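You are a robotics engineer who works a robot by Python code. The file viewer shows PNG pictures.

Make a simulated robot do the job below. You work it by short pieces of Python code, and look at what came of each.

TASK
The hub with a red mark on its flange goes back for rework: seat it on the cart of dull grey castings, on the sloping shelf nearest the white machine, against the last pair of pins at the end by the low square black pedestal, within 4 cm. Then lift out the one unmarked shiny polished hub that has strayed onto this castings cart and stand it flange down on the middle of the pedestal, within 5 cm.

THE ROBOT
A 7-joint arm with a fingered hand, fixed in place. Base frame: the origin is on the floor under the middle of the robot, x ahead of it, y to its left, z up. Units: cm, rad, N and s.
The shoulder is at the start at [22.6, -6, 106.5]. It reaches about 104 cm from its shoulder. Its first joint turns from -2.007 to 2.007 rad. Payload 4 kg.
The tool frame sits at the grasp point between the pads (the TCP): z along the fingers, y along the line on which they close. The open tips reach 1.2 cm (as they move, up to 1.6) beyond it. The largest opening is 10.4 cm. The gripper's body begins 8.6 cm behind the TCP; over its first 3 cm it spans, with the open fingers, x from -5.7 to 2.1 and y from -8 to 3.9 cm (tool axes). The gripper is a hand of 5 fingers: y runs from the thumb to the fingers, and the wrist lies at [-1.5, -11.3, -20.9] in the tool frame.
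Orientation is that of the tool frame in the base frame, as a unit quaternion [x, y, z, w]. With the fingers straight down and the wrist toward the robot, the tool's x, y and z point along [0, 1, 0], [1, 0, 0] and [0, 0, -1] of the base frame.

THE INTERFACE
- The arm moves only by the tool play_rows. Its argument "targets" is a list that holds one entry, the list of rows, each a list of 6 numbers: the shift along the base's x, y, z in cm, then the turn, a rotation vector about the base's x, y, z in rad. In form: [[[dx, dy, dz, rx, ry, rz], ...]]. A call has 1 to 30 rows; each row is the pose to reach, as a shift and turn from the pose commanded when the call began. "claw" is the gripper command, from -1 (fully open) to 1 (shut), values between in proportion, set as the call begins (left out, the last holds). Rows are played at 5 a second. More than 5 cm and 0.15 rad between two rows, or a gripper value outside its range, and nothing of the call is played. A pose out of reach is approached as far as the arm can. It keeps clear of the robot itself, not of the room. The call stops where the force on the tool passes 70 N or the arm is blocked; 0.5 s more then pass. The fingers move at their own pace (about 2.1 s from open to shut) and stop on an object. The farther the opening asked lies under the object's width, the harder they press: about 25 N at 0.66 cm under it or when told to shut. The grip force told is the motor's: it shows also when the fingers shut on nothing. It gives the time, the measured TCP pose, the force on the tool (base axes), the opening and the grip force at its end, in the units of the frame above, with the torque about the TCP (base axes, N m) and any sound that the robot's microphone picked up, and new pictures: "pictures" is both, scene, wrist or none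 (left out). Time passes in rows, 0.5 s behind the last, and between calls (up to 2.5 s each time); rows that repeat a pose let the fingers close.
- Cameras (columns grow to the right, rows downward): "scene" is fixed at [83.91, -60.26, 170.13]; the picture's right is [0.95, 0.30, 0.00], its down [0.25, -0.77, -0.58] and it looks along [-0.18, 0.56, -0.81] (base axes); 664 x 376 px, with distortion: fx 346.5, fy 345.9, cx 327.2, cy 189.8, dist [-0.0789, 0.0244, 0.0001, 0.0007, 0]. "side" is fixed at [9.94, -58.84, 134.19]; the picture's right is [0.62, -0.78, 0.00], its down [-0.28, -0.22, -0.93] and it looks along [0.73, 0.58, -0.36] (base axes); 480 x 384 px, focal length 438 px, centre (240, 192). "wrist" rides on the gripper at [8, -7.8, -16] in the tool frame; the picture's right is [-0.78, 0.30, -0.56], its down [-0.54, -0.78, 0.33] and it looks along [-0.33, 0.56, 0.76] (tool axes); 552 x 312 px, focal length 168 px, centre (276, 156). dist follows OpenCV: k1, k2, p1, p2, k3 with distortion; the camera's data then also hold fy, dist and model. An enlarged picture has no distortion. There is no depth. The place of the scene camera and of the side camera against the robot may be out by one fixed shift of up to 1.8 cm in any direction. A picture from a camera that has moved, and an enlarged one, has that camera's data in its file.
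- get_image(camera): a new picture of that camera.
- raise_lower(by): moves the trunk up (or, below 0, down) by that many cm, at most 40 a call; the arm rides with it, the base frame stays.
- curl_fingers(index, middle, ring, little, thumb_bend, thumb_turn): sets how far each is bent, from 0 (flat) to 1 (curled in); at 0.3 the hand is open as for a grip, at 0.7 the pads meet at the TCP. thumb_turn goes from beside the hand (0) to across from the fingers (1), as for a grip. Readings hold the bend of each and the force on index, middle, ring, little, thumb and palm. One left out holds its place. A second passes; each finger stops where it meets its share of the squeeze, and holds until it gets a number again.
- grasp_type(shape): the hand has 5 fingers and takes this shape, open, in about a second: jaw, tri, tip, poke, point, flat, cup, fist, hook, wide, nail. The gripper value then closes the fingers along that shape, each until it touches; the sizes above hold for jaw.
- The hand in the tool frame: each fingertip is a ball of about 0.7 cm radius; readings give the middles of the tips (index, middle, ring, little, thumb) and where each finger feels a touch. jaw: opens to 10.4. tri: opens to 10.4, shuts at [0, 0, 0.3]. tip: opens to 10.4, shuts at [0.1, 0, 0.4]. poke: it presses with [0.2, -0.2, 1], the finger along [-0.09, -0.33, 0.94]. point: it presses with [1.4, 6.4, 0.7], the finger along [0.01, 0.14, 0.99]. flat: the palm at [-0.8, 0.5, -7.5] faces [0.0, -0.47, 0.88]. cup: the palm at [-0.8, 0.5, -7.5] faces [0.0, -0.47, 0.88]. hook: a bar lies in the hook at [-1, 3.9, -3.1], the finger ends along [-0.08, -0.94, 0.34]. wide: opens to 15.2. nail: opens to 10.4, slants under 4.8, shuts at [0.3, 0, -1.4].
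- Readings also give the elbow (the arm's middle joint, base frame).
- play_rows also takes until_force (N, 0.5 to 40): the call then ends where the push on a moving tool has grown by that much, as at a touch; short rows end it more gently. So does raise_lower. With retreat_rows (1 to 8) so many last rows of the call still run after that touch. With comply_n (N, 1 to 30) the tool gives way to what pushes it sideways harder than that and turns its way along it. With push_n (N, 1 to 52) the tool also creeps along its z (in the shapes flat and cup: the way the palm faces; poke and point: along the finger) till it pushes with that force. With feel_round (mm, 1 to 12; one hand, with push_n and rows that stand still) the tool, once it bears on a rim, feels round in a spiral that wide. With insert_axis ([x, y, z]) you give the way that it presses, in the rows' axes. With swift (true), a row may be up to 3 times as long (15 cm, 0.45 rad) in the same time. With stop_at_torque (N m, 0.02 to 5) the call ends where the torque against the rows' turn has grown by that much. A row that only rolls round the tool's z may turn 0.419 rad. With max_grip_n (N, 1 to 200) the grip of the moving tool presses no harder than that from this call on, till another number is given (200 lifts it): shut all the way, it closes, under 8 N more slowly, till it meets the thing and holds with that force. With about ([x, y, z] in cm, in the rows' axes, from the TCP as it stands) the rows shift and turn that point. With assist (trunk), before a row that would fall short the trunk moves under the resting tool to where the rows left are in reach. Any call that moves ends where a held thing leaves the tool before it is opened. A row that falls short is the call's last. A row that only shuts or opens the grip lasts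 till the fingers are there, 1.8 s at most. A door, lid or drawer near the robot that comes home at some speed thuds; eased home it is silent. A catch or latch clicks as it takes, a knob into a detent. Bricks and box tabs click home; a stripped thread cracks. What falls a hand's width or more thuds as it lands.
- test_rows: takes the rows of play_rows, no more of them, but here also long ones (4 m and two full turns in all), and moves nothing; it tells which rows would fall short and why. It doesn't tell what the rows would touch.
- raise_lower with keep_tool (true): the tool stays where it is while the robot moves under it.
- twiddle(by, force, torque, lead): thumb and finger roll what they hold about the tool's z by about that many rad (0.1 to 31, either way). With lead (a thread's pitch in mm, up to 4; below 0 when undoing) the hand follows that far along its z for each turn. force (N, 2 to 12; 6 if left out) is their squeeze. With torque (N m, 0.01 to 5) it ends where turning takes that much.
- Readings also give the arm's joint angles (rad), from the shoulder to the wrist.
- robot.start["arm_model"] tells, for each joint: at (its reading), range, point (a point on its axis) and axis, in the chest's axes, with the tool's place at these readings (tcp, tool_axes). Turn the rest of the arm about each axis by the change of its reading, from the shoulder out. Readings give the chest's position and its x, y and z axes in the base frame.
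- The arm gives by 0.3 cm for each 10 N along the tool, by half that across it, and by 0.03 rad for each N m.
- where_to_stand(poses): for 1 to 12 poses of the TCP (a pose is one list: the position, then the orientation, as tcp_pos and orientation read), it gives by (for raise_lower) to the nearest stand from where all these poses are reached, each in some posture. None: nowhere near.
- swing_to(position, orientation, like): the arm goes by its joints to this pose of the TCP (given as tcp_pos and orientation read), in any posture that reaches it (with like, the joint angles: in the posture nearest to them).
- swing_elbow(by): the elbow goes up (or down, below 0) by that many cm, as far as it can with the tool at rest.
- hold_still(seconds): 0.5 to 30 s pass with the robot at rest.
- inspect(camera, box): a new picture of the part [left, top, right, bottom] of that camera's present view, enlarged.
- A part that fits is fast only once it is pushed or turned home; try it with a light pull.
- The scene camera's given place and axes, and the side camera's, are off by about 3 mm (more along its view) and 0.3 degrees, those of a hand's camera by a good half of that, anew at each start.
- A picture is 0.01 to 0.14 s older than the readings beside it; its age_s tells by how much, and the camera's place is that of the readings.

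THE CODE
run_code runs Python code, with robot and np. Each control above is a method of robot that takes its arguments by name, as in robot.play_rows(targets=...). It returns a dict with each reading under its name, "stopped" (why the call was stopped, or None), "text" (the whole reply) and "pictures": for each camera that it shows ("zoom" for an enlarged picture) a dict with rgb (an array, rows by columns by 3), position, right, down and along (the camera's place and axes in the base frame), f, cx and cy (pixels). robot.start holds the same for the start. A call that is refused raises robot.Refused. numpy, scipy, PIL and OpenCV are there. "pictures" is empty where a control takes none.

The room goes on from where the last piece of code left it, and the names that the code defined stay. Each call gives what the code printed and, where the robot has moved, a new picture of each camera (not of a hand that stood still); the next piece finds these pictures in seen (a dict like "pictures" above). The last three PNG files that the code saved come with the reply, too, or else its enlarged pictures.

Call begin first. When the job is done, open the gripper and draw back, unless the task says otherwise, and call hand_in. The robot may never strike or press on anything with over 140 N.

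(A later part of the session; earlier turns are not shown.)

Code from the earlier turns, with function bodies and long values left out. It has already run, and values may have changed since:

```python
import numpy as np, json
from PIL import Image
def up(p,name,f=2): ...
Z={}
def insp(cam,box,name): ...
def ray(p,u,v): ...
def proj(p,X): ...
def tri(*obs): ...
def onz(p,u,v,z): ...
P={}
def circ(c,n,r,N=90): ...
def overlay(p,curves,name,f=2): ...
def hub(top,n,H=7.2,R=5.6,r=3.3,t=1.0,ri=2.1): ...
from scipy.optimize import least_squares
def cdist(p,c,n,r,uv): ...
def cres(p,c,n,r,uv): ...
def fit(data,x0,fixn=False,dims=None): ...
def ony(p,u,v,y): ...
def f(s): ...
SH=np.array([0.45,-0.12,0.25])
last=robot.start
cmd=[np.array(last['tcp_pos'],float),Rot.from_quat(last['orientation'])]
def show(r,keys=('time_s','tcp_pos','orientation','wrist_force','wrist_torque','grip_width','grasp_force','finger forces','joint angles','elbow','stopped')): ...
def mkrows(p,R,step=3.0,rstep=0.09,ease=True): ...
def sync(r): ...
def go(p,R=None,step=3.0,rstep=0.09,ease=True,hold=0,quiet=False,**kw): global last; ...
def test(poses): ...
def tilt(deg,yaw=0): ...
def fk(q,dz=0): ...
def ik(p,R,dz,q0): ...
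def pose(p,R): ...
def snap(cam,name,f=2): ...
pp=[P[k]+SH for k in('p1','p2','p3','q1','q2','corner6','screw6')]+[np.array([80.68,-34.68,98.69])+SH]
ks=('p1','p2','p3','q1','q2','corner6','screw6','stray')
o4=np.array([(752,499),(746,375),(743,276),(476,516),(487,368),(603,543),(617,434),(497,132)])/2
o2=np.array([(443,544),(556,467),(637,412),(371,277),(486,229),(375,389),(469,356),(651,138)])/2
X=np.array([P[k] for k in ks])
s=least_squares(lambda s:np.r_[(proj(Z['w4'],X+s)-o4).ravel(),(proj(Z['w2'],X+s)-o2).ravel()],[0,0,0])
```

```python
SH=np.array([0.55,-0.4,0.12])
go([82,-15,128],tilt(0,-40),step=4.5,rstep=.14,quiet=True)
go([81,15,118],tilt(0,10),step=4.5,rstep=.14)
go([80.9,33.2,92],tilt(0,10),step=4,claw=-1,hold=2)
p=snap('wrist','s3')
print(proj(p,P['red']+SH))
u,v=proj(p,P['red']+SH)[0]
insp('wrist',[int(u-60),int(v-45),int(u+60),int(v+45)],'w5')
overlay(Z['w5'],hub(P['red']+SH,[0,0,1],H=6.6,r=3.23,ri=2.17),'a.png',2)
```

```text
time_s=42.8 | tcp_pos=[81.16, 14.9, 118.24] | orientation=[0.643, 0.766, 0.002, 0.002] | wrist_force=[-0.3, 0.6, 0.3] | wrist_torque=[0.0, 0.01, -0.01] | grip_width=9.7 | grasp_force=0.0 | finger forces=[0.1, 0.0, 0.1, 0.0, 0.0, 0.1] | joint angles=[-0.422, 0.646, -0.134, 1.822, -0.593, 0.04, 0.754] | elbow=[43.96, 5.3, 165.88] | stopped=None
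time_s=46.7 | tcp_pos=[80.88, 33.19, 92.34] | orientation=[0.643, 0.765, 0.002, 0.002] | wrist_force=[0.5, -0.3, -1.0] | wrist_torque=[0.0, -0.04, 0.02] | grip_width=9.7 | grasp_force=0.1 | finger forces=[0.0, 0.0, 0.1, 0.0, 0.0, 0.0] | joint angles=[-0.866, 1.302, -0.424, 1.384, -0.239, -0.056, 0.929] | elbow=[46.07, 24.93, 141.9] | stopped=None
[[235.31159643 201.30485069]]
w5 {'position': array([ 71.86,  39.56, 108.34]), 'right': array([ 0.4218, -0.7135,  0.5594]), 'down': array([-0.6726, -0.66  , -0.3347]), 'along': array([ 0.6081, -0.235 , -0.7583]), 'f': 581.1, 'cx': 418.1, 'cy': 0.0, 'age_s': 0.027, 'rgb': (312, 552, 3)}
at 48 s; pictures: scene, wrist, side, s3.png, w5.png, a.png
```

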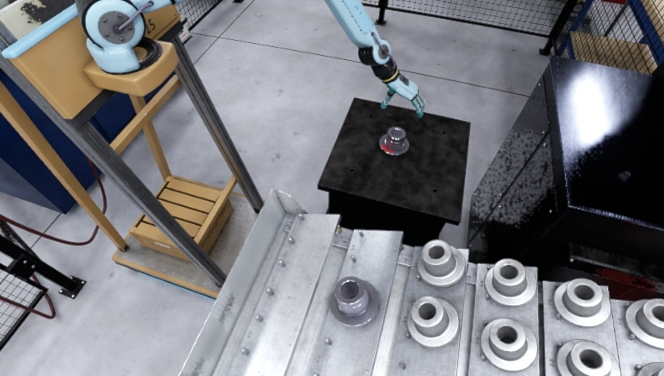

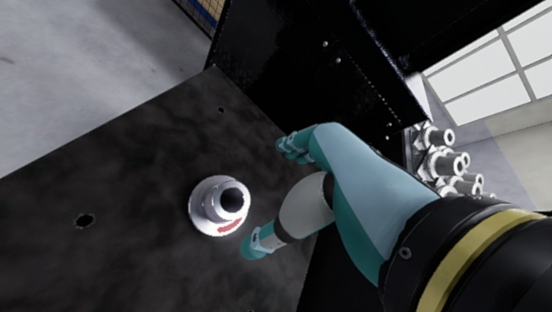

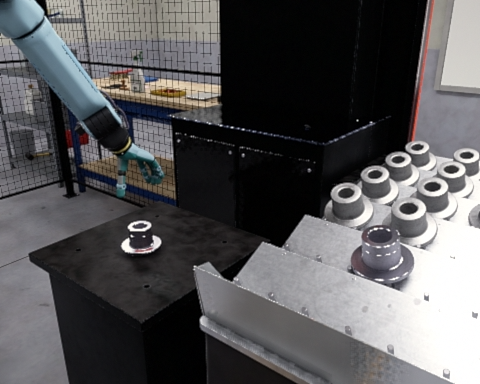

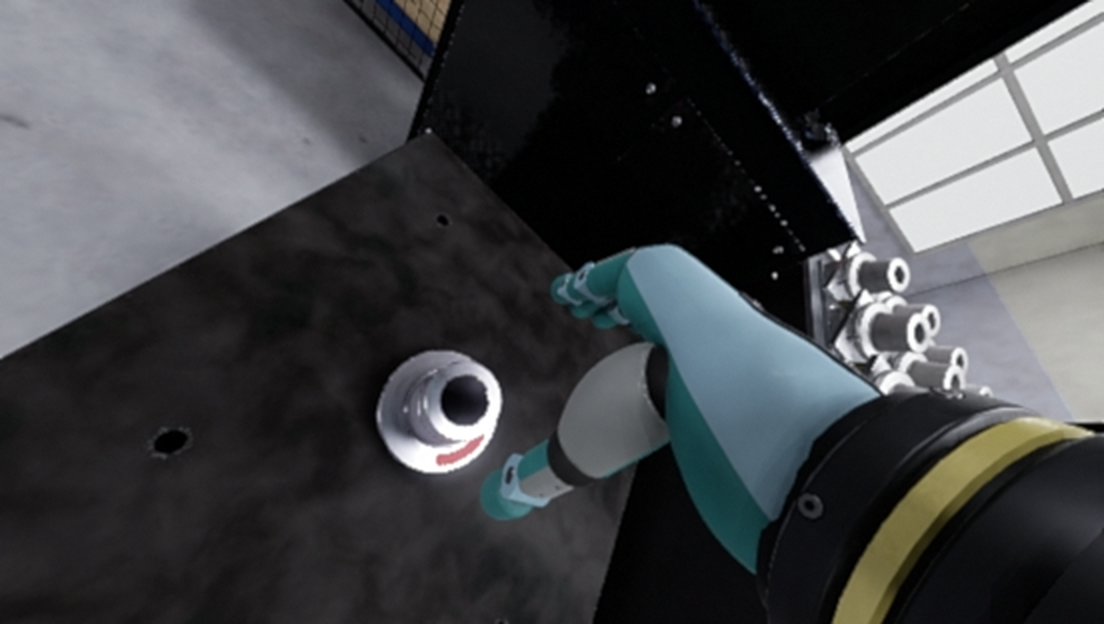

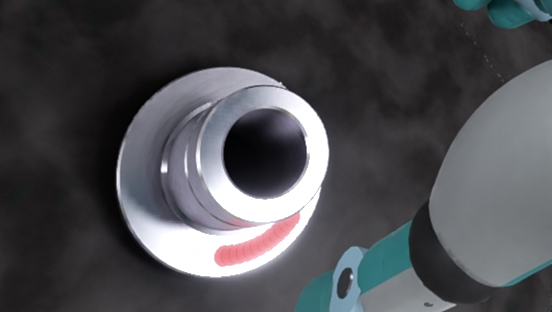

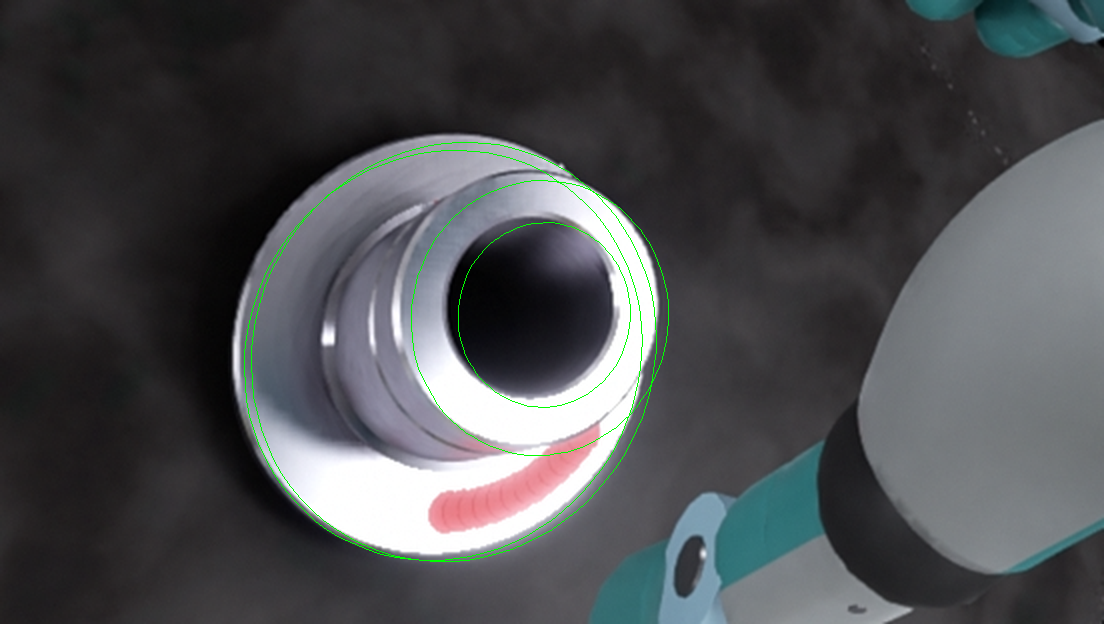

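```python
o,d=ray(Z['w5'],531/2,307/2);print(o+d*(80.4-o[2])/d[2])
print(last['fingertips'],cmd[0])
sync(last)
go([80.85,33.55,84],tilt(0,10),step=2.5)
go([80.85,33.55,77.6],step=1.0,ease=False,until_force=6,hold=1)
print(last['fingertips'])
insp('side',[95,180,200,270],'z14')
insp('scene',[355,90,445,170],'z15')
insp('wrist',[200,110,370,280],'w6')
```

```text
[80.84878588 33.31821886 80.4       ]
[[0.66, 5.88, 0.28], [-1.1, 5.92, 0.33], [-2.84, 5.88, 0.12], [-4.3, 5.68, -1.89], [0.02, -5.91, 0.11]] [80.9 33.2 92. ]
time_s=51.7 | tcp_pos=[80.91, 33.44, 84.03] | orientation=[0.643, 0.766, 0.001, 0.001] | wrist_force=[-0.5, 0.0, -0.8] | wrist_torque=[0.0, 0.01, 0.0] | grip_width=9.7 | grasp_force=0.1 | finger forces=[0.1, 0.0, 0.0, 0.0, 0.0, 0.0] | joint angles=[-0.866, 1.491, -0.449, 1.23, -0.175, -0.07, 0.946] | elbow=[46.29, 25.25, 134.22] | stopped=None
STOPPED time_s: 54.2
tcp_pos: [80.94, 33.44, 80.83]
orientation: [0.643, 0.766, 0.001, 0.004]
wrist_force: [0.2, -1.0, 2.1]
wrist_torque: [-0.05, -0.09, -0.02]
grip_width: 9.7
grasp_force: 0.2
shape: jaw
bend: [0.3, 0.3, 0.3, 0.31, 0.35, 0.97]
finger forces: [0.1, 0.0, 1.1, 0.1, 0.1, 0.1]
fingertips: [[0.66, 5.88, 0.28], [-1.1, 5.92, 0.33], [-2.74, 6.01, -0.09], [-4.3, 5.68, -1.89], [0.02, -5.91, 0.11]]
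touch: [-, -, [-3.12, 6.48, 0.72], -, -]
joint angles: [-0.869, 1.567, -0.468, 1.157, -0.143, -0.066, 0.955]
elbow: [46.28, 25.06, 130.82]
joints allow a turn about the tool's z of: [1.047, -0.698]
trunk travel left (down, up): [-87.9, 3.1]
chest position: [17.59, 0.09, 134.33]
chest axes: [[1.0, 0.0, -0.0008], [0.0, 1.0, -0.0006], [0.0008, 0.0006, 1.0]]
stopped in row 5: the force on the tool changed by as much as was asked; the commanded pose now lies on the row's line, as far along as the tool got
[[0.66, 5.88, 0.28], [-1.1, 5.92, 0.33], [-2.74, 6.01, -0.09], [-4.3, 5.68, -1.89], [0.02, -5.91, 0.11]]
z14 {'position': array([  9.94, -58.84, 134.19]), 'right': array([ 0.6231, -0.7822,  0.    ]), 'down': array([-0.2813, -0.224 , -0.9331]), 'along': array([ 0.7299,  0.5814, -0.3596]), 'f': 1868.7, 'cx': 634.7, 'cy': 51.2, 'age_s': 0.064, 'rgb': (384, 480, 3)}
z15 {'position': array([ 83.91, -60.26, 170.13]), 'right': array([0.9525, 0.3046, 0.    ]), 'down': array([ 0.2473, -0.7734, -0.5837]), 'along': array([-0.1778,  0.556 , -0.812 ]), 'f': 1598.9, 'cx': -8.1, 'cy': 468.1, 'age_s': 0.072, 'rgb': (377, 664, 3)}
w6 {'position': array([71.91, 40.01, 96.92]), 'right': array([ 0.4229, -0.7126,  0.5597]), 'down': array([-0.6721, -0.6609, -0.3338]), 'along': array([ 0.6078, -0.235 , -0.7585]), 'f': 307.6, 'cx': 259.5, 'cy': 84.4, 'age_s': 0.02, 'rgb': (312, 552, 3)}
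at 56 s; pictures: scene, wrist, side, z14.png, z15.png, w6.png
```

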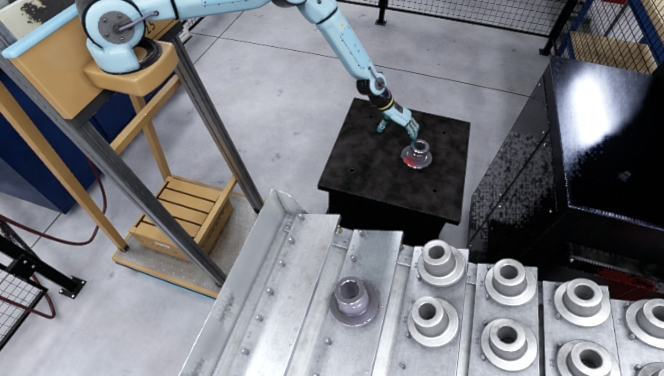

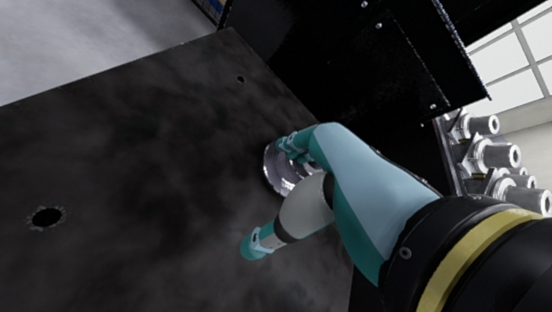

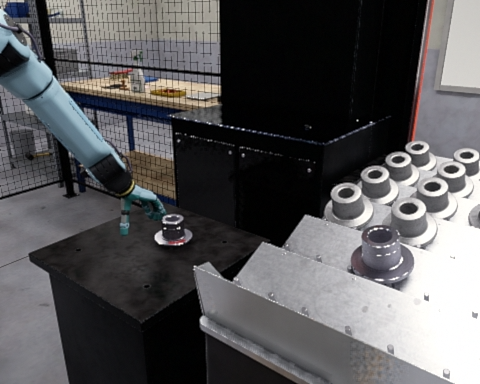

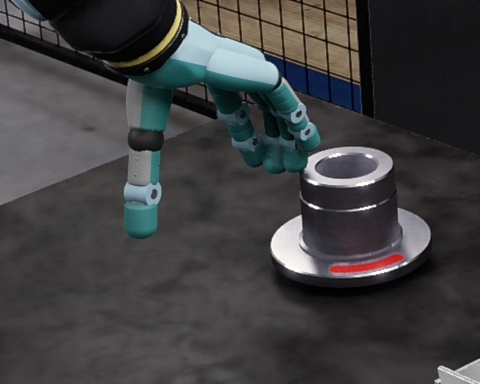

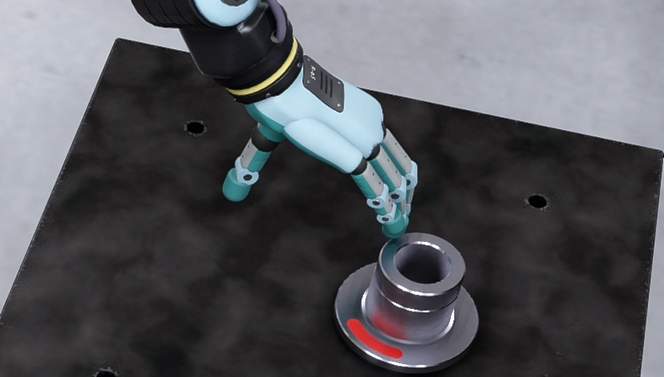

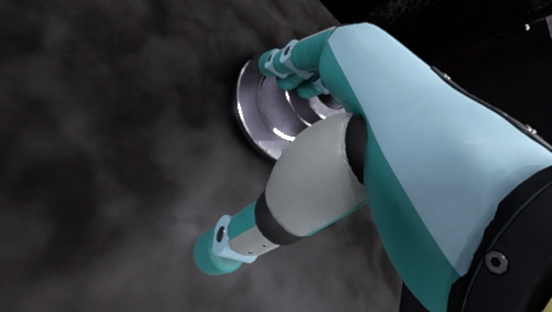

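```python
go([80.9,33.45,92],tilt(0,10),step=2.5,hold=2)
insp('side',[135,195,215,265],'z16')
insp('scene',[378,120,458,180],'z17')
r=robot.hold_still(seconds=3)
insp('scene',[378,120,458,180],'z18')
print(np.abs(Z['z17']['rgb'].astype(int)-Z['z18']['rgb']).mean())
```

```text
time_s=60.0 | tcp_pos=[80.9, 33.59, 92.0] | orientation=[0.644, 0.765, -0.001, -0.004] | wrist_force=[0.6, -0.4, 0.2] | wrist_torque=[0.02, 0.01, 0.03] | grip_width=9.7 | grasp_force=0.0 | finger forces=[0.0, 0.1, 0.1, 0.0, 0.0, 0.0] | joint angles=[-0.846, 1.304, -0.398, 1.367, -0.202, -0.04, 0.874] | elbow=[46.43, 23.9, 142.05] | stopped=None
z16 {'position': array([  9.94, -58.84, 134.19]), 'right': array([ 0.6231, -0.7822,  0.    ]), 'down': array([-0.2813, -0.224 , -0.9331]), 'along': array([ 0.7299,  0.5814, -0.3596]), 'f': 2402.6, 'cx': 596.6, 'cy': -16.5, 'age_s': 0.077, 'rgb': (384, 480, 3)}
z17 {'position': array([ 83.91, -60.26, 170.13]), 'right': array([0.9525, 0.3046, 0.    ]), 'down': array([ 0.2473, -0.7734, -0.5837]), 'along': array([-0.1778,  0.556 , -0.812 ]), 'f': 2138.8, 'cx': -234.2, 'cy': 437.5, 'age_s': 0.085, 'rgb': (377, 664, 3)}
z18 {'position': array([ 83.91, -60.26, 170.13]), 'right': array([0.9525, 0.3046, 0.    ]), 'down': array([ 0.2473, -0.7734, -0.5837]), 'along': array([-0.1778,  0.556 , -0.812 ]), 'f': 2138.8, 'cx': -234.2, 'cy': 437.5, 'age_s': 0.059, 'rgb': (377, 664, 3)}
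0.83593392136184
at 65 s; pictures: scene, wrist, side, z16.png, z17.png, z18.png
```

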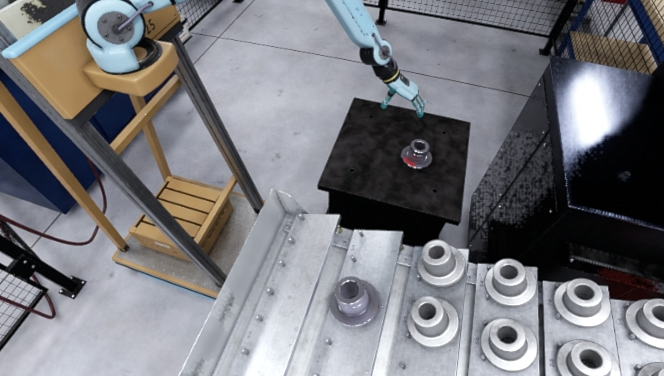

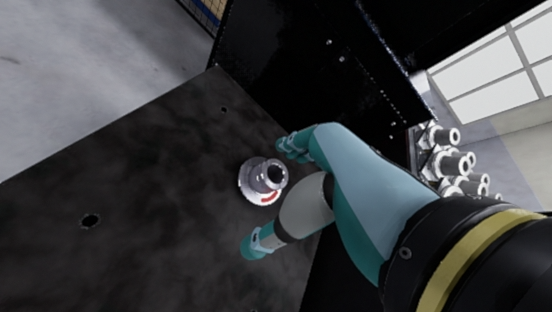

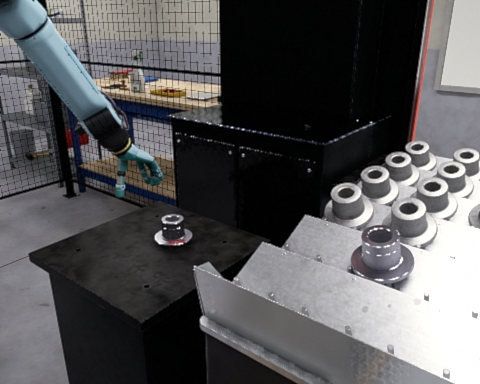

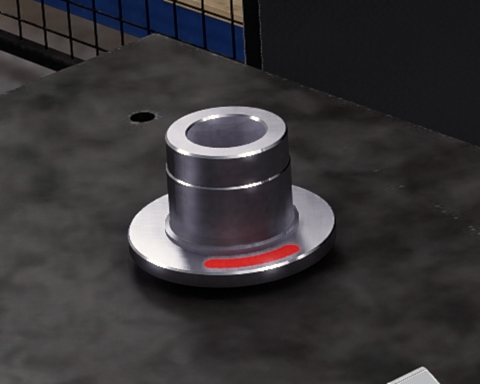

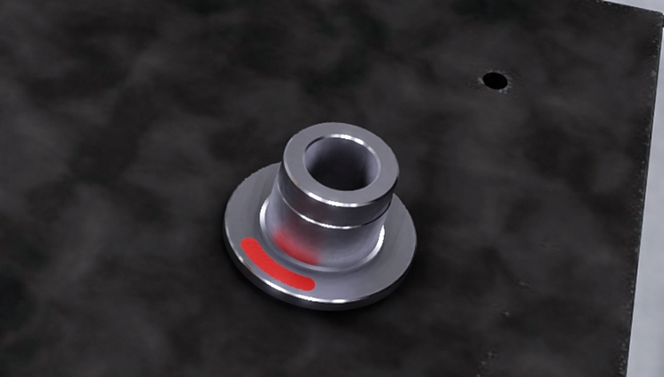

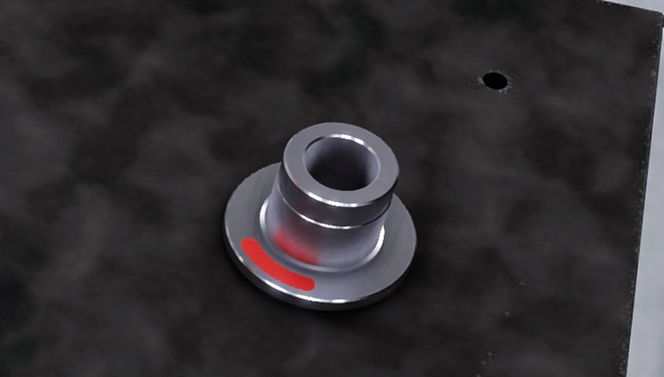

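```python
X,e=tri((Z['z17'],341,162.5),(Z['z16'],227,130.5));print(X,e)
red2=X+np.array([0.45,-0.05,0.0]);print(red2)
xa=tilt(0,10).as_matrix()[:,0]
T=red2+0.3*xa
go([T[0],T[1],90],tilt(0,10),step=2.5,hold=1)
go([T[0],T[1],83.5],tilt(0,10),step=1.5,hold=2)
p=snap('wrist','s3')
overlay(p,hub(red2,[0,0,1],H=6.6,r=3.23,ri=2.17),'a.png',2)
insp('side',[125,175,225,265],'z19')
```

```text
[89.54 29.78 80.35] [0.16, 0.16]
[89.99 29.73 80.35]
time_s=68.8 | tcp_pos=[89.95, 29.99, 89.99] | orientation=[0.644, 0.765, -0.001, -0.005] | wrist_force=[-1.2, 0.8, -0.2] | wrist_torque=[-0.01, 0.01, 0.0] | grip_width=9.7 | grasp_force=0.0 | finger forces=[0.0, 0.1, 0.0, 0.1, 0.1, 0.1] | joint angles=[-0.604, 1.421, -0.239, 1.04, -0.29, 0.106, 0.745] | elbow=[53.05, 17.22, 136.8] | stopped=None
time_s=70.9 | tcp_pos=[89.89, 30.2, 83.64] | orientation=[0.644, 0.765, -0.001, -0.005] | wrist_force=[0.0, 0.5, -0.1] | wrist_torque=[0.02, 0.01, -0.01] | grip_width=9.7 | grasp_force=0.0 | finger forces=[0.0, 0.0, 0.1, 0.1, 0.0, 0.0] | joint angles=[-0.599, 1.573, -0.258, 0.885, -0.265, 0.112, 0.761] | elbow=[53.27, 17.19, 130.22] | stopped=None
z19 {'position': array([  9.94, -58.84, 134.19]), 'right': array([ 0.6231, -0.7822,  0.    ]), 'down': array([-0.2813, -0.224 , -0.9331]), 'along': array([ 0.7299,  0.5814, -0.3596]), 'f': 1868.7, 'cx': 517.3, 'cy': 72.5, 'age_s': 0.05, 'rgb': (384, 480, 3)}
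at 73 s; pictures: scene, wrist, side, s3.png, a.png, z19.png
```

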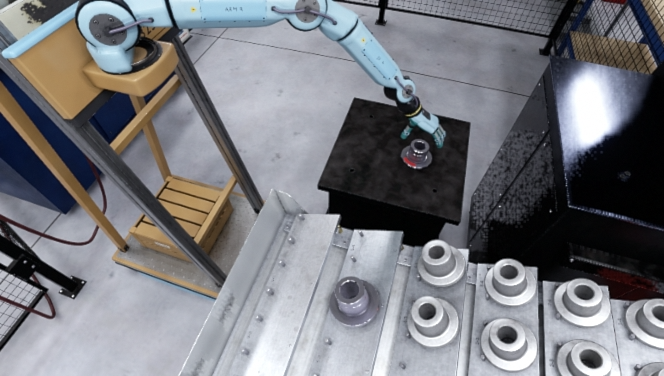

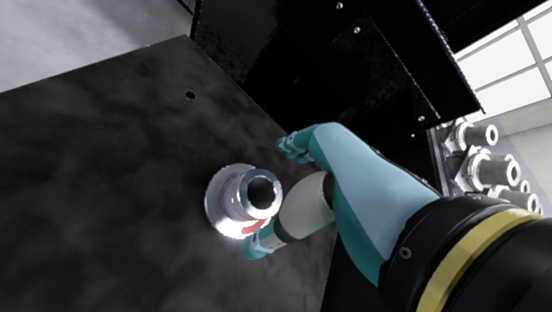

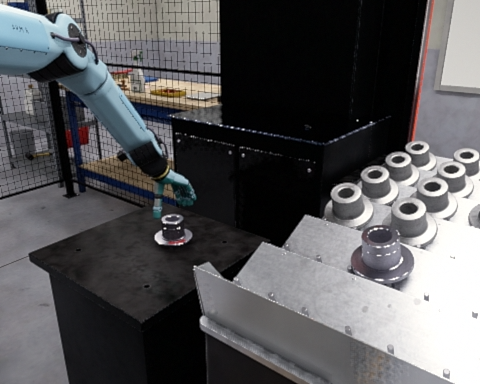

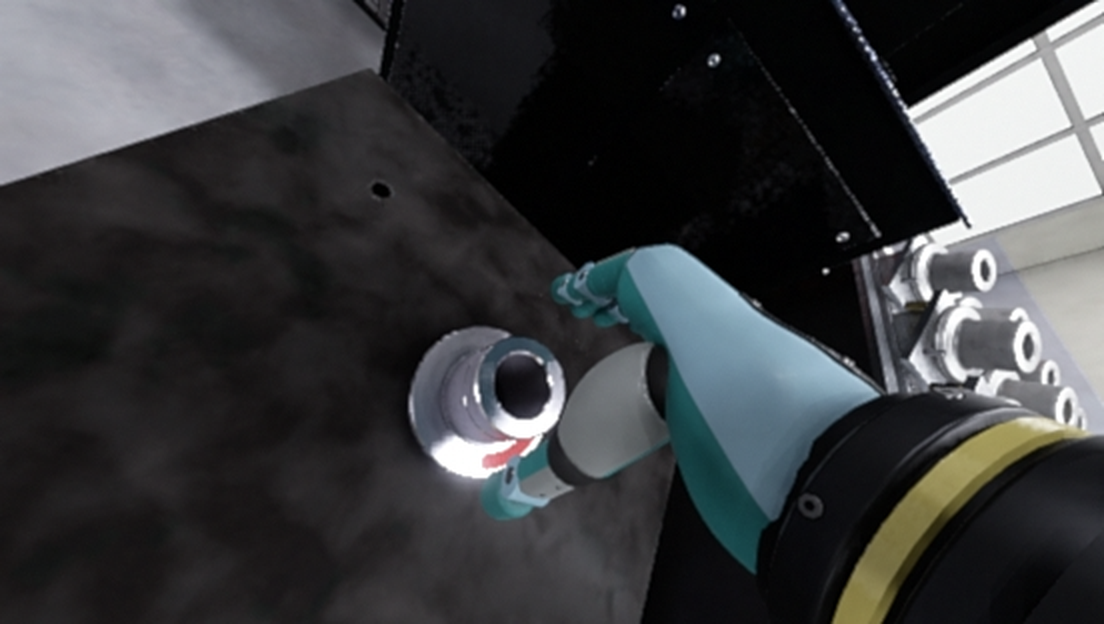

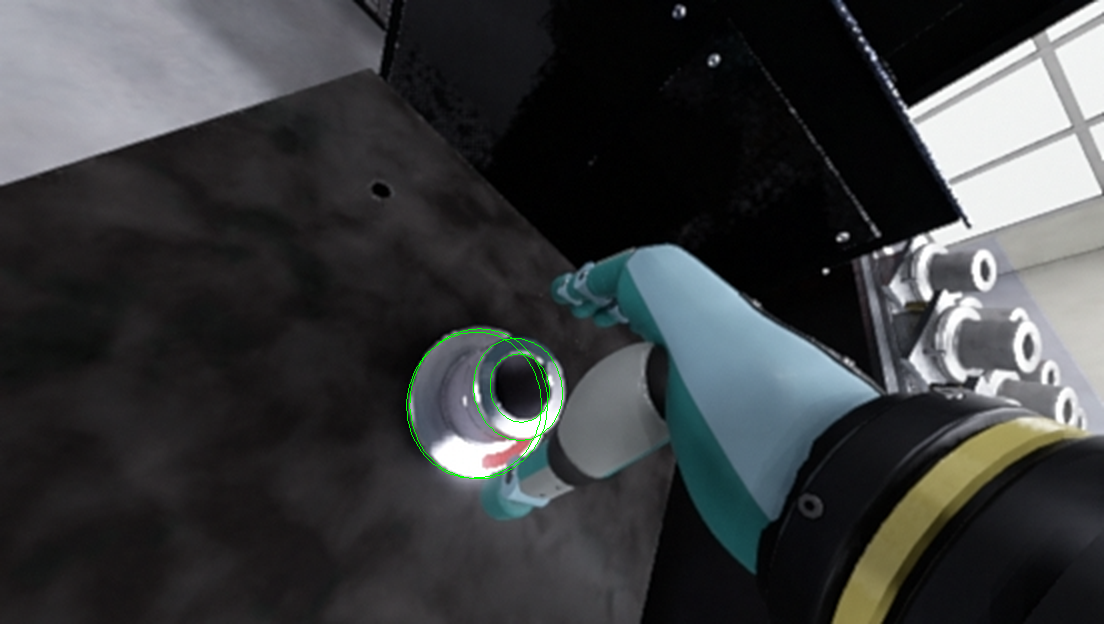

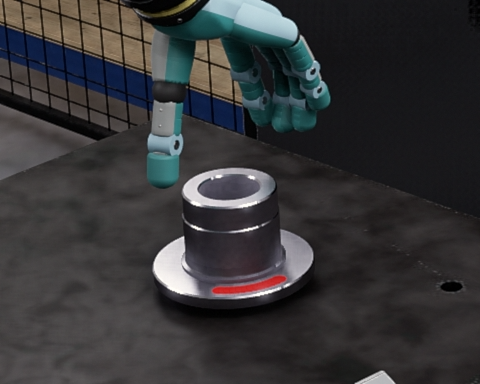

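```python
go([89.98,29.78,77.35],step=1.0,ease=False,until_force=6,hold=1)
insp('side',[125,175,225,265],'z19')
insp('scene',[378,105,468,185],'z20')
```

```text
time_s=77.7 | tcp_pos=[89.97, 29.88, 77.32] | orientation=[0.644, 0.765, -0.001, -0.005] | wrist_force=[-0.6, -0.1, -0.5] | wrist_torque=[0.0, -0.02, 0.03] | grip_width=9.7 | grasp_force=0.1 | finger forces=[0.0, 0.1, 0.0, 0.0, 0.0, 0.1] | joint angles=[-0.572, 1.749, -0.264, 0.661, -0.251, 0.159, 0.763] | elbow=[52.69, 15.77, 122.96] | stopped=None
z19 {'position': array([  9.94, -58.84, 134.19]), 'right': array([ 0.6231, -0.7822,  0.    ]), 'down': array([-0.2813, -0.224 , -0.9331]), 'along': array([ 0.7299,  0.5814, -0.3596]), 'f': 1868.7, 'cx': 517.3, 'cy': 72.5, 'age_s': 0.046, 'rgb': (384, 480, 3)}
z20 {'position': array([ 83.91, -60.26, 170.13]), 'right': array([0.9525, 0.3046, 0.    ]), 'down': array([ 0.2473, -0.7734, -0.5837]), 'along': array([-0.1778,  0.556 , -0.812 ]), 'f': 1600.7, 'cx': -116.1, 'cy': 399.0, 'age_s': 0.085, 'rgb': (377, 664, 3)}
at 79 s; pictures: scene, wrist, side, z19.png, z20.png
```

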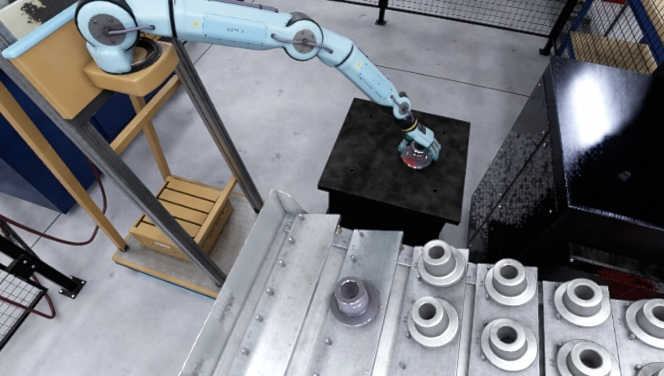

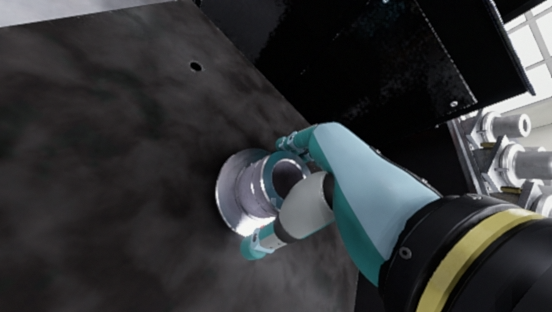

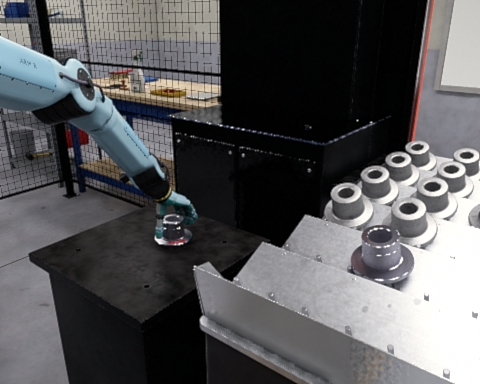

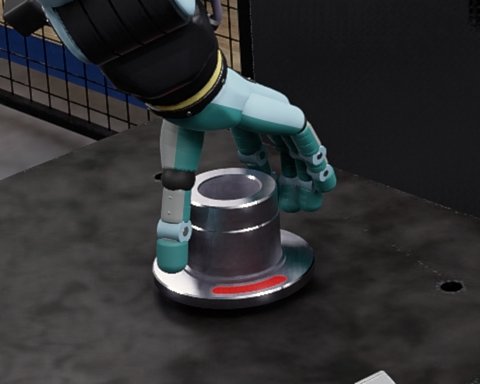

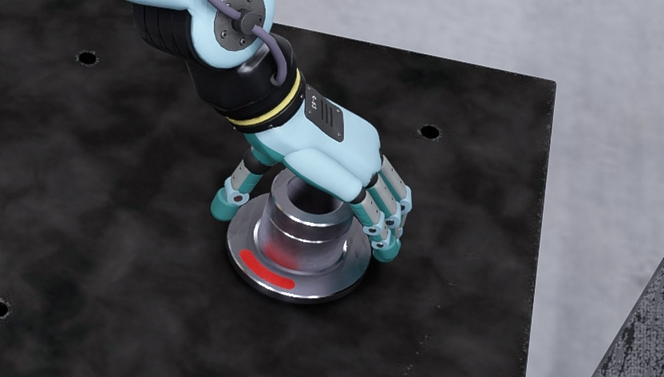

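```python
r=robot.play_rows(targets=[[[0]*6]*12],claw=1);last=r;print(r['text'])
insp('side',[125,175,225,265],'z19')
insp('scene',[378,105,468,185],'z20')
insp('wrist',[190,110,350,280],'w6')
```

```text
time_s: 84.8
tcp_pos: [89.89, 29.82, 77.35]
orientation: [0.643, 0.766, -0.001, -0.005]
wrist_force: [-1.7, -0.8, 0.1]
mean force: [-1.44, -0.3, 0.43]
wrist_torque: [-0.02, -0.02, 0.0]
grip_width: 5.53
grasp_force: 25.5
shape: jaw
bend: [0.45, 0.44, 0.5, 0.5, 0.54, 1.0]
finger forces: [13.7, 7.7, 0.4, 0.0, 24.1, 0.0]
fingertips: [[0.58, 4.0, 0.35], [-1.05, 4.04, 0.39], [-2.67, 3.47, 0.01], [-4.23, 3.63, -1.18], [0.01, -3.4, 0.28]]
touch: [[0.52, 3.58, 0.37], [-0.97, 3.62, 0.4], [-2.35, 3.01, 0.01], -, [-0.02, -2.89, 0.3]]
joint angles: [-0.572, 1.747, -0.262, 0.667, -0.253, 0.157, 0.761]
elbow: [52.7, 15.58, 123.31]
joints allow a turn about the tool's z of: [0.349, -0.524]
trunk travel left (down, up): [-87.9, 3.1]
chest position: [17.6, 0.07, 134.33]
chest axes: [[1.0, 0.0, -0.0009], [0.0, 1.0, -0.0004], [0.0009, 0.0004, 1.0]]
z19 {'position': array([  9.94, -58.84, 134.19]), 'right': array([ 0.6231, -0.7822,  0.    ]), 'down': array([-0.2813, -0.224 , -0.9331]), 'along': array([ 0.7299,  0.5814, -0.3596]), 'f': 1868.7, 'cx': 517.3, 'cy': 72.5, 'age_s': 0.061, 'rgb': (384, 480, 3)}
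z20 {'position': array([ 83.91, -60.26, 170.13]), 'right': array([0.9525, 0.3046, 0.    ]), 'down': array([ 0.2473, -0.7734, -0.5837]), 'along': array([-0.1778,  0.556 , -0.812 ]), 'f': 1600.7, 'cx': -116.1, 'cy': 399.0, 'age_s': 0.077, 'rgb': (377, 664, 3)}
w6 {'position': array([80.98, 36.16, 93.62]), 'right': array([ 0.4322, -0.7149,  0.5497]), 'down': array([-0.6749, -0.6607, -0.3287]), 'along': array([ 0.5982, -0.2289, -0.768 ]), 'f': 307.6, 'cx': 287.0, 'cy': 84.4, 'age_s': 0.026, 'rgb': (312, 552, 3)}
at 85 s; pictures: scene, wrist, side, z19.png, z20.png, w6.png
```

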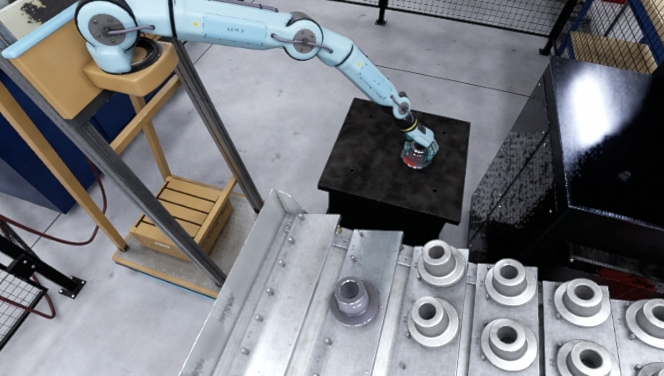

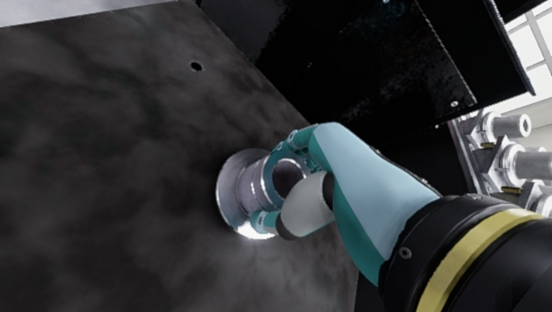

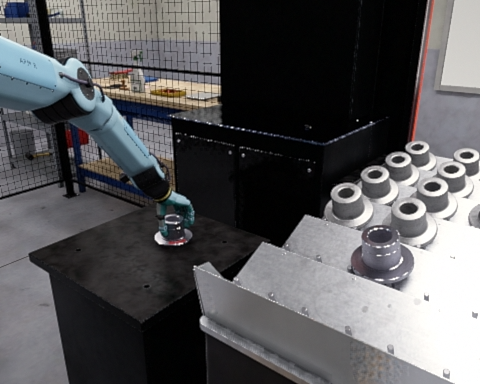

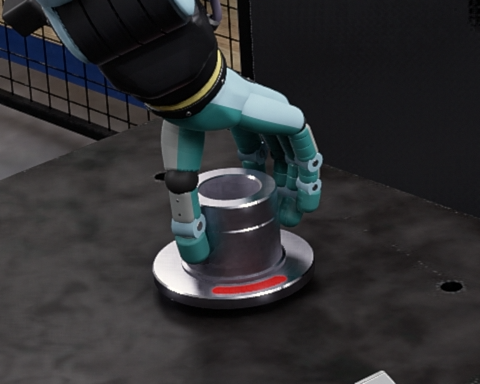

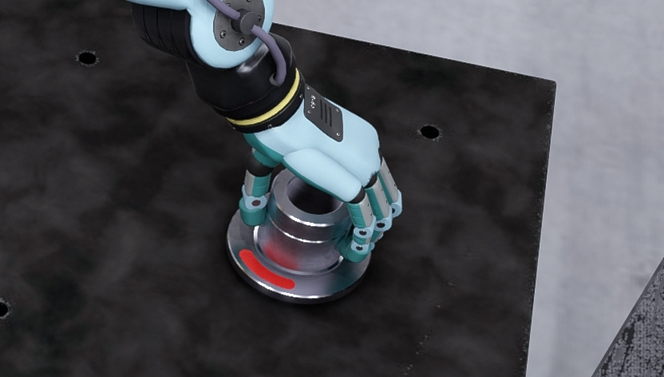

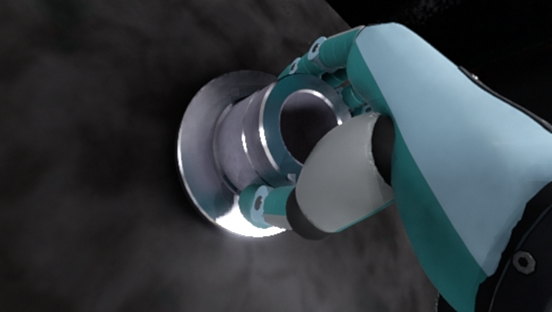

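```python
Z['wgrip']=Z['w6']
go(cmd[0]+[0,0,2.5],step=0.6,hold=3)
print(last['text'])
insp('side',[125,175,225,265],'z19')
insp('scene',[378,105,468,185],'z20')
insp('wrist',[190,110,350,280],'w6')
```

```text
time_s=87.4 | tcp_pos=[89.89, 29.77, 79.89] | orientation=[0.643, 0.765, -0.002, -0.004] | wrist_force=[-0.9, 0.4, -18.0] | wrist_torque=[0.02, 0.08, 0.02] | grip_width=5.44 | grasp_force=24.9 | finger forces=[13.5, 6.9, 1.3, 0.0, 21.3, 0.1] | joint angles=[-0.586, 1.667, -0.265, 0.78, -0.25, 0.126, 0.759] | elbow=[52.93, 16.38, 126.58] | stopped=None
    touch [[0.48, 3.52, 0.4], [-1.13, 3.59, 0.43], [-2.41, 2.96, 0.01], None, [0.04, -2.87, 0.31]]
time_s: 87.4
tcp_pos: [89.89, 29.77, 79.89]
orientation: [0.643, 0.765, -0.002, -0.004]
wrist_force: [-0.9, 0.4, -18.0]
mean force: [-0.14, -0.05, -17.84]
wrist_torque: [0.02, 0.08, 0.02]
grip_width: 5.44
grasp_force: 24.9
shape: jaw
bend: [0.44, 0.44, 0.51, 0.5, 0.55, 1.0]
finger forces: [13.5, 6.9, 1.3, 0.0, 21.3, 0.1]
fingertips: [[0.58, 4.0, 0.35], [-1.2, 3.98, 0.51], [-2.78, 3.26, 0.05], [-4.23, 3.63, -1.18], [0.03, -3.33, 0.37]]
touch: [[0.48, 3.52, 0.4], [-1.13, 3.59, 0.43], [-2.41, 2.96, 0.01], -, [0.04, -2.87, 0.31]]
joint angles: [-0.586, 1.667, -0.265, 0.78, -0.25, 0.126, 0.759]
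elbow: [52.93, 16.38, 126.58]
joints allow a turn about the tool's z of: [0.524, -0.698]
trunk travel left (down, up): [-87.9, 3.1]
chest position: [17.79, 0.07, 134.41]
chest axes: [[1.0, 0.0, -0.0017], [0.0, 1.0, -0.0007], [0.0017, 0.0007, 1.0]]
z19 {'position': array([  9.94, -58.84, 134.19]), 'right': array([ 0.6231, -0.7822,  0.    ]), 'down': array([-0.2813, -0.224 , -0.9331]), 'along': array([ 0.7299,  0.5814, -0.3596]), 'f': 1868.7, 'cx': 517.3, 'cy': 72.5, 'age_s': 0.083, 'rgb': (384, 480, 3)}
z20 {'position': array([ 83.91, -60.26, 170.13]), 'right': array([0.9525, 0.3046, 0.    ]), 'down': array([ 0.2473, -0.7734, -0.5837]), 'along': array([-0.1778,  0.556 , -0.812 ]), 'f': 1600.7, 'cx': -116.1, 'cy': 399.0, 'age_s': 0.099, 'rgb': (377, 664, 3)}
w6 {'position': array([81.09, 36.19, 96.11]), 'right': array([ 0.4316, -0.7159,  0.5488]), 'down': array([-0.6774, -0.6589, -0.327 ]), 'along': array([ 0.5957, -0.2306, -0.7694]), 'f': 307.6, 'cx': 287.0, 'cy': 84.4, 'age_s': 0.015, 'rgb': (312, 552, 3)}
at 87 s; pictures: scene, wrist, side, z19.png, z20.png, w6.png
```

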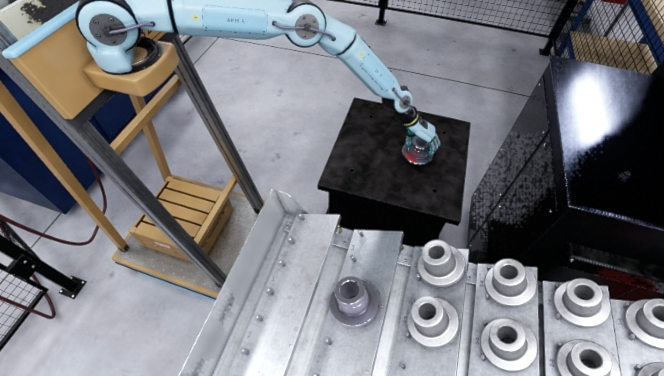

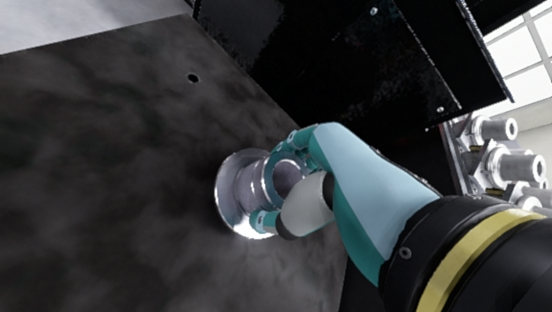

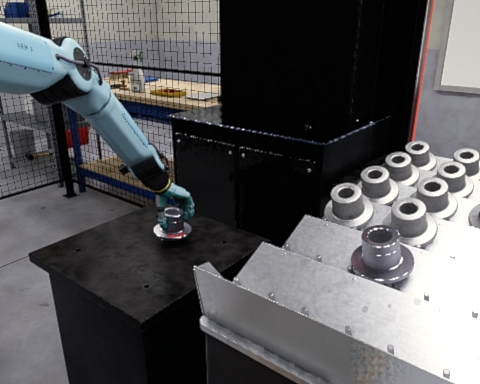

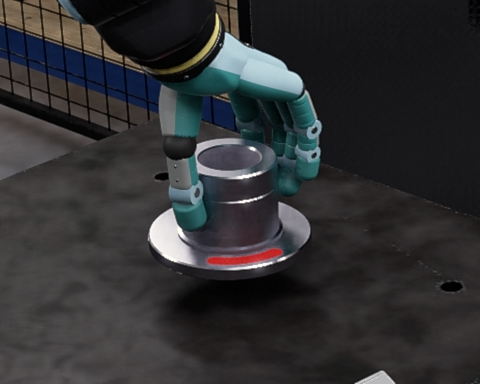

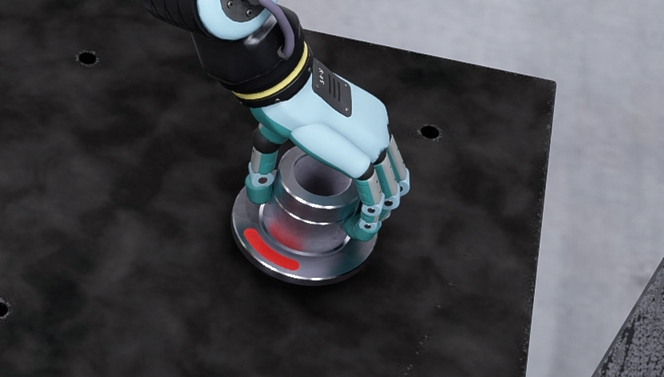

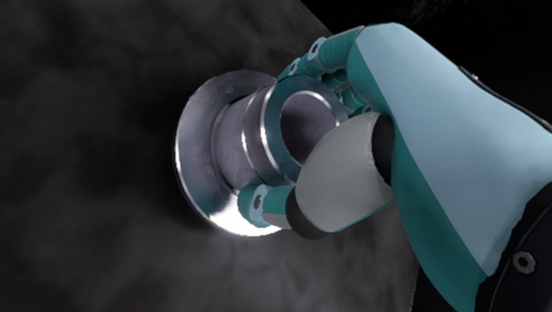

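```python
Z['wa']=Z['w6']
go([88,29.78,82],tilt(25,10),step=1.0,rstep=0.05,hold=3)
r=robot.hold_still(seconds=3);show(r,('mean force','wrist_torque','finger forces','fingertips','grip_width'))
insp('wrist',[190,110,350,280],'w6')
Image.fromarray(np.vstack([Z['wa']['rgb'],Z['w6']['rgb']])).resize((828,936),Image.LANCZOS).save('a.png')
test([([86,29,95],tilt(10,10)),([82,25,108],tilt(5,10)),([74,0,108],tilt(10,10)),([68,-20,108],tilt(15,10)),([66,-20.4,101],tilt(25,10)),([66.5,-20.4,95],tilt(25,10)),([62,-20.4,106],tilt(25,10))])
```

```text
time_s=90.9 | tcp_pos=[87.95, 29.84, 82.07] | orientation=[0.63, 0.748, 0.135, 0.158] | wrist_force=[-0.5, 0.0, -18.0] | wrist_torque=[0.01, 0.14, -0.02] | grip_width=5.32 | grasp_force=25.3 | finger forces=[12.1, 5.9, 0.6, 0.0, 24.5, 0.0] | joint angles=[-1.115, 1.941, -1.098, 1.131, 0.347, -0.244, 1.178] | elbow=[37.82, 27.43, 118.05] | stopped=None
    touch [[0.63, 3.43, 0.37], [-1.06, 3.41, 0.43], [-2.27, 2.85, -0.03], None, [0.05, -3.18, 0.23]]
mean force=[0.08, 0.06, -17.77] | wrist_torque=[-0.02, 0.14, -0.01] | finger forces=[12.2, 6.5, 0.8, 0.0, 24.9, 0.1] | fingertips=[[0.75, 3.99, 0.42], [-1.06, 3.94, 0.33], [-2.85, 3.12, 0.02], [-4.23, 3.63, -1.18], [0.14, -3.54, 0.27]] | grip_width=5.33
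    touch [[0.65, 3.49, 0.44], [-1.02, 3.46, 0.43], [-2.4, 2.75, 0.03], None, [0.13, -3.1, 0.39]]
w6 {'position': array([73.29, 36.38, 93.12]), 'right': array([ 0.1623, -0.7157,  0.6794]), 'down': array([-0.4807, -0.6586, -0.579 ]), 'along': array([ 0.8618, -0.2326, -0.4509]), 'f': 307.6, 'cx': 287.0, 'cy': 84.4, 'age_s': 0.037, 'rgb': (312, 552, 3)}
every row is in reach
fingertips at the last pose, as now bent (base frame): [[65.5, -19.0, 107.2], [65.8, -20.7, 107.3], [65.3, -22.5, 107.5], [65.3, -23.8, 108.8], [58.9, -20.8, 104.3]]
at 94 s; pictures: scene, wrist, side, w6.png, a.png
```

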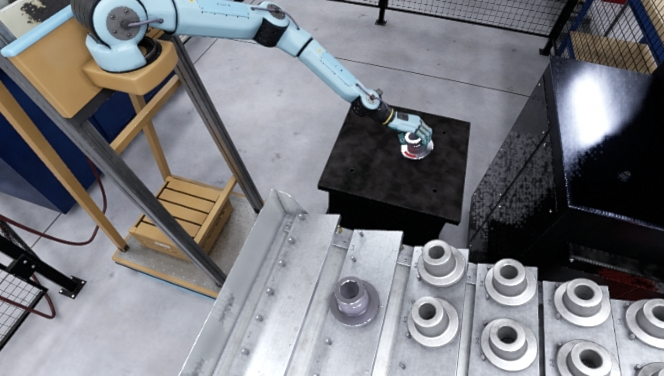

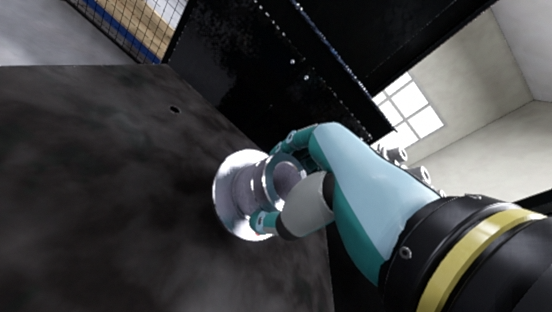

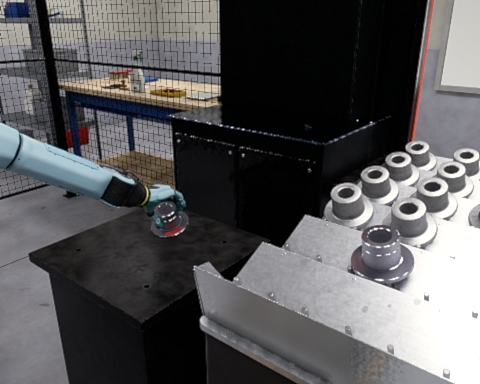

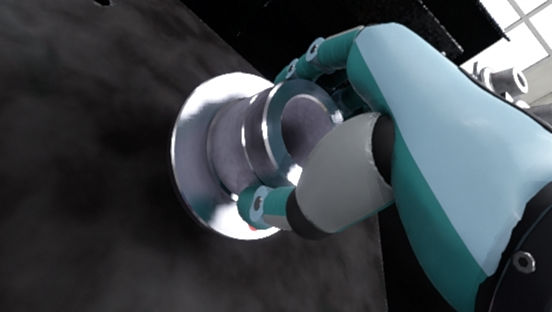

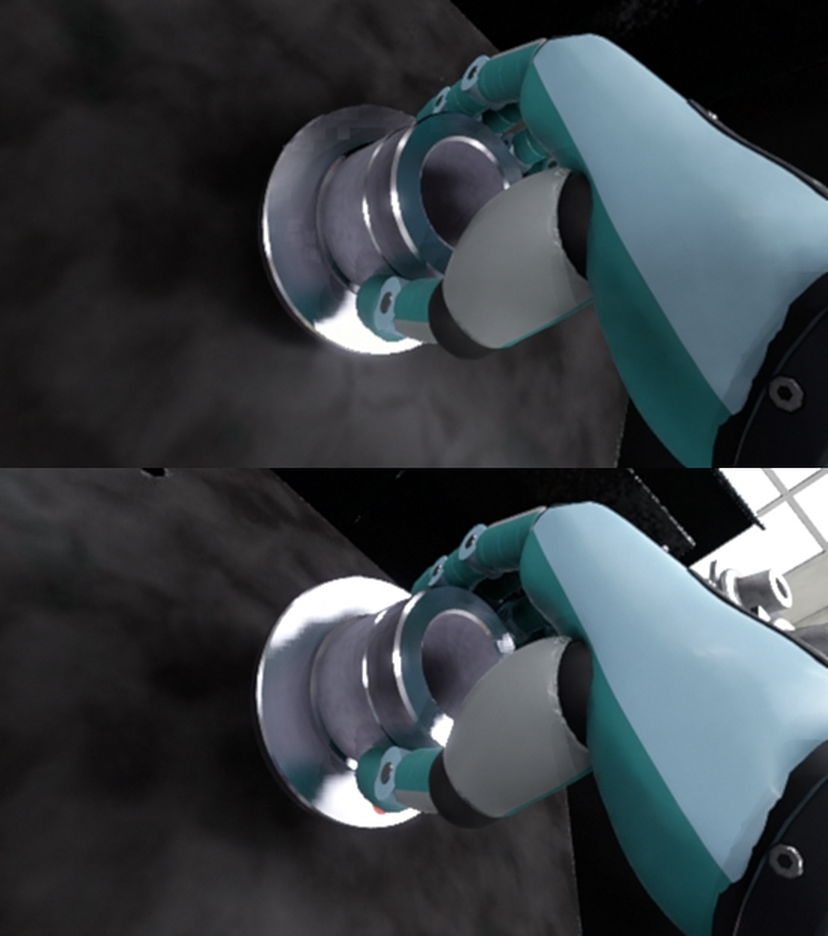

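```python
r=go([86,29,95],tilt(10,10),step=1.8,rstep=.05)
if not r['stopped']: r=go([82,24,108],tilt(8,10),step=1.8,rstep=.05)
if not r['stopped']: r=go([75,-3,108],tilt(10,10),step=2.2,rstep=.05,hold=2)
insp('wrist',[190,110,350,280],'w6')
```

```text
time_s=97.3 | tcp_pos=[86.05, 29.05, 94.91] | orientation=[0.642, 0.762, 0.054, 0.065] | wrist_force=[-0.8, -0.2, -17.5] | wrist_torque=[-0.02, 0.1, -0.01] | grip_width=5.33 | grasp_force=25.1 | finger forces=[13.4, 6.8, 1.9, 0.1, 23.0, 0.1] | joint angles=[-0.925, 1.358, -0.639, 1.417, -0.257, -0.222, 1.063] | elbow=[44.61, 26.46, 140.67] | stopped=None
    touch [[0.58, 3.42, 0.44], [-1.01, 3.36, 0.37], [-2.31, 2.89, -0.09], None, [0.11, -3.06, 0.29]]
time_s=100.3 | tcp_pos=[81.89, 24.2, 107.88] | orientation=[0.64, 0.766, 0.042, 0.049] | wrist_force=[-0.4, 0.0, -17.0] | wrist_torque=[0.01, 0.07, 0.0] | grip_width=5.34 | grasp_force=24.9 | finger forces=[13.8, 7.0, 1.9, 0.1, 22.8, 0.0] | joint angles=[-0.902, 0.977, -0.592, 1.749, -0.435, -0.225, 0.997] | elbow=[42.26, 21.71, 155.08] | stopped=None
    touch [[0.61, 3.47, 0.43], [-0.92, 3.58, 0.41], [-2.31, 2.91, -0.14], None, [0.09, -3.09, 0.34]]
time_s=105.2 | tcp_pos=[74.9, -2.92, 108.09] | orientation=[0.639, 0.765, 0.054, 0.061] | wrist_force=[0.3, -0.6, -17.8] | wrist_torque=[-0.01, 0.07, -0.02] | grip_width=5.34 | grasp_force=24.9 | finger forces=[13.5, 6.8, 2.1, 0.0, 23.0, 0.1] | joint angles=[-0.639, 0.96, -0.787, 2.194, -0.59, -0.857, 0.834] | elbow=[48.37, 13.23, 156.74] | stopped=None
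    touch [[0.6, 3.38, 0.42], [-1.0, 3.58, 0.4], [-2.34, 2.92, -0.11], None, [0.04, -3.14, 0.29]]
w6 {'position': array([ 63.5 ,   3.44, 122.56]), 'right': array([ 0.3327, -0.7126,  0.6177]), 'down': array([-0.6069, -0.6631, -0.4382]), 'along': array([ 0.7218, -0.229 , -0.6531]), 'f': 307.6, 'cx': 287.0, 'cy': 84.4, 'age_s': 0.018, 'rgb': (312, 552, 3)}
at 105 s; pictures: scene, wrist, side, w6.png
```

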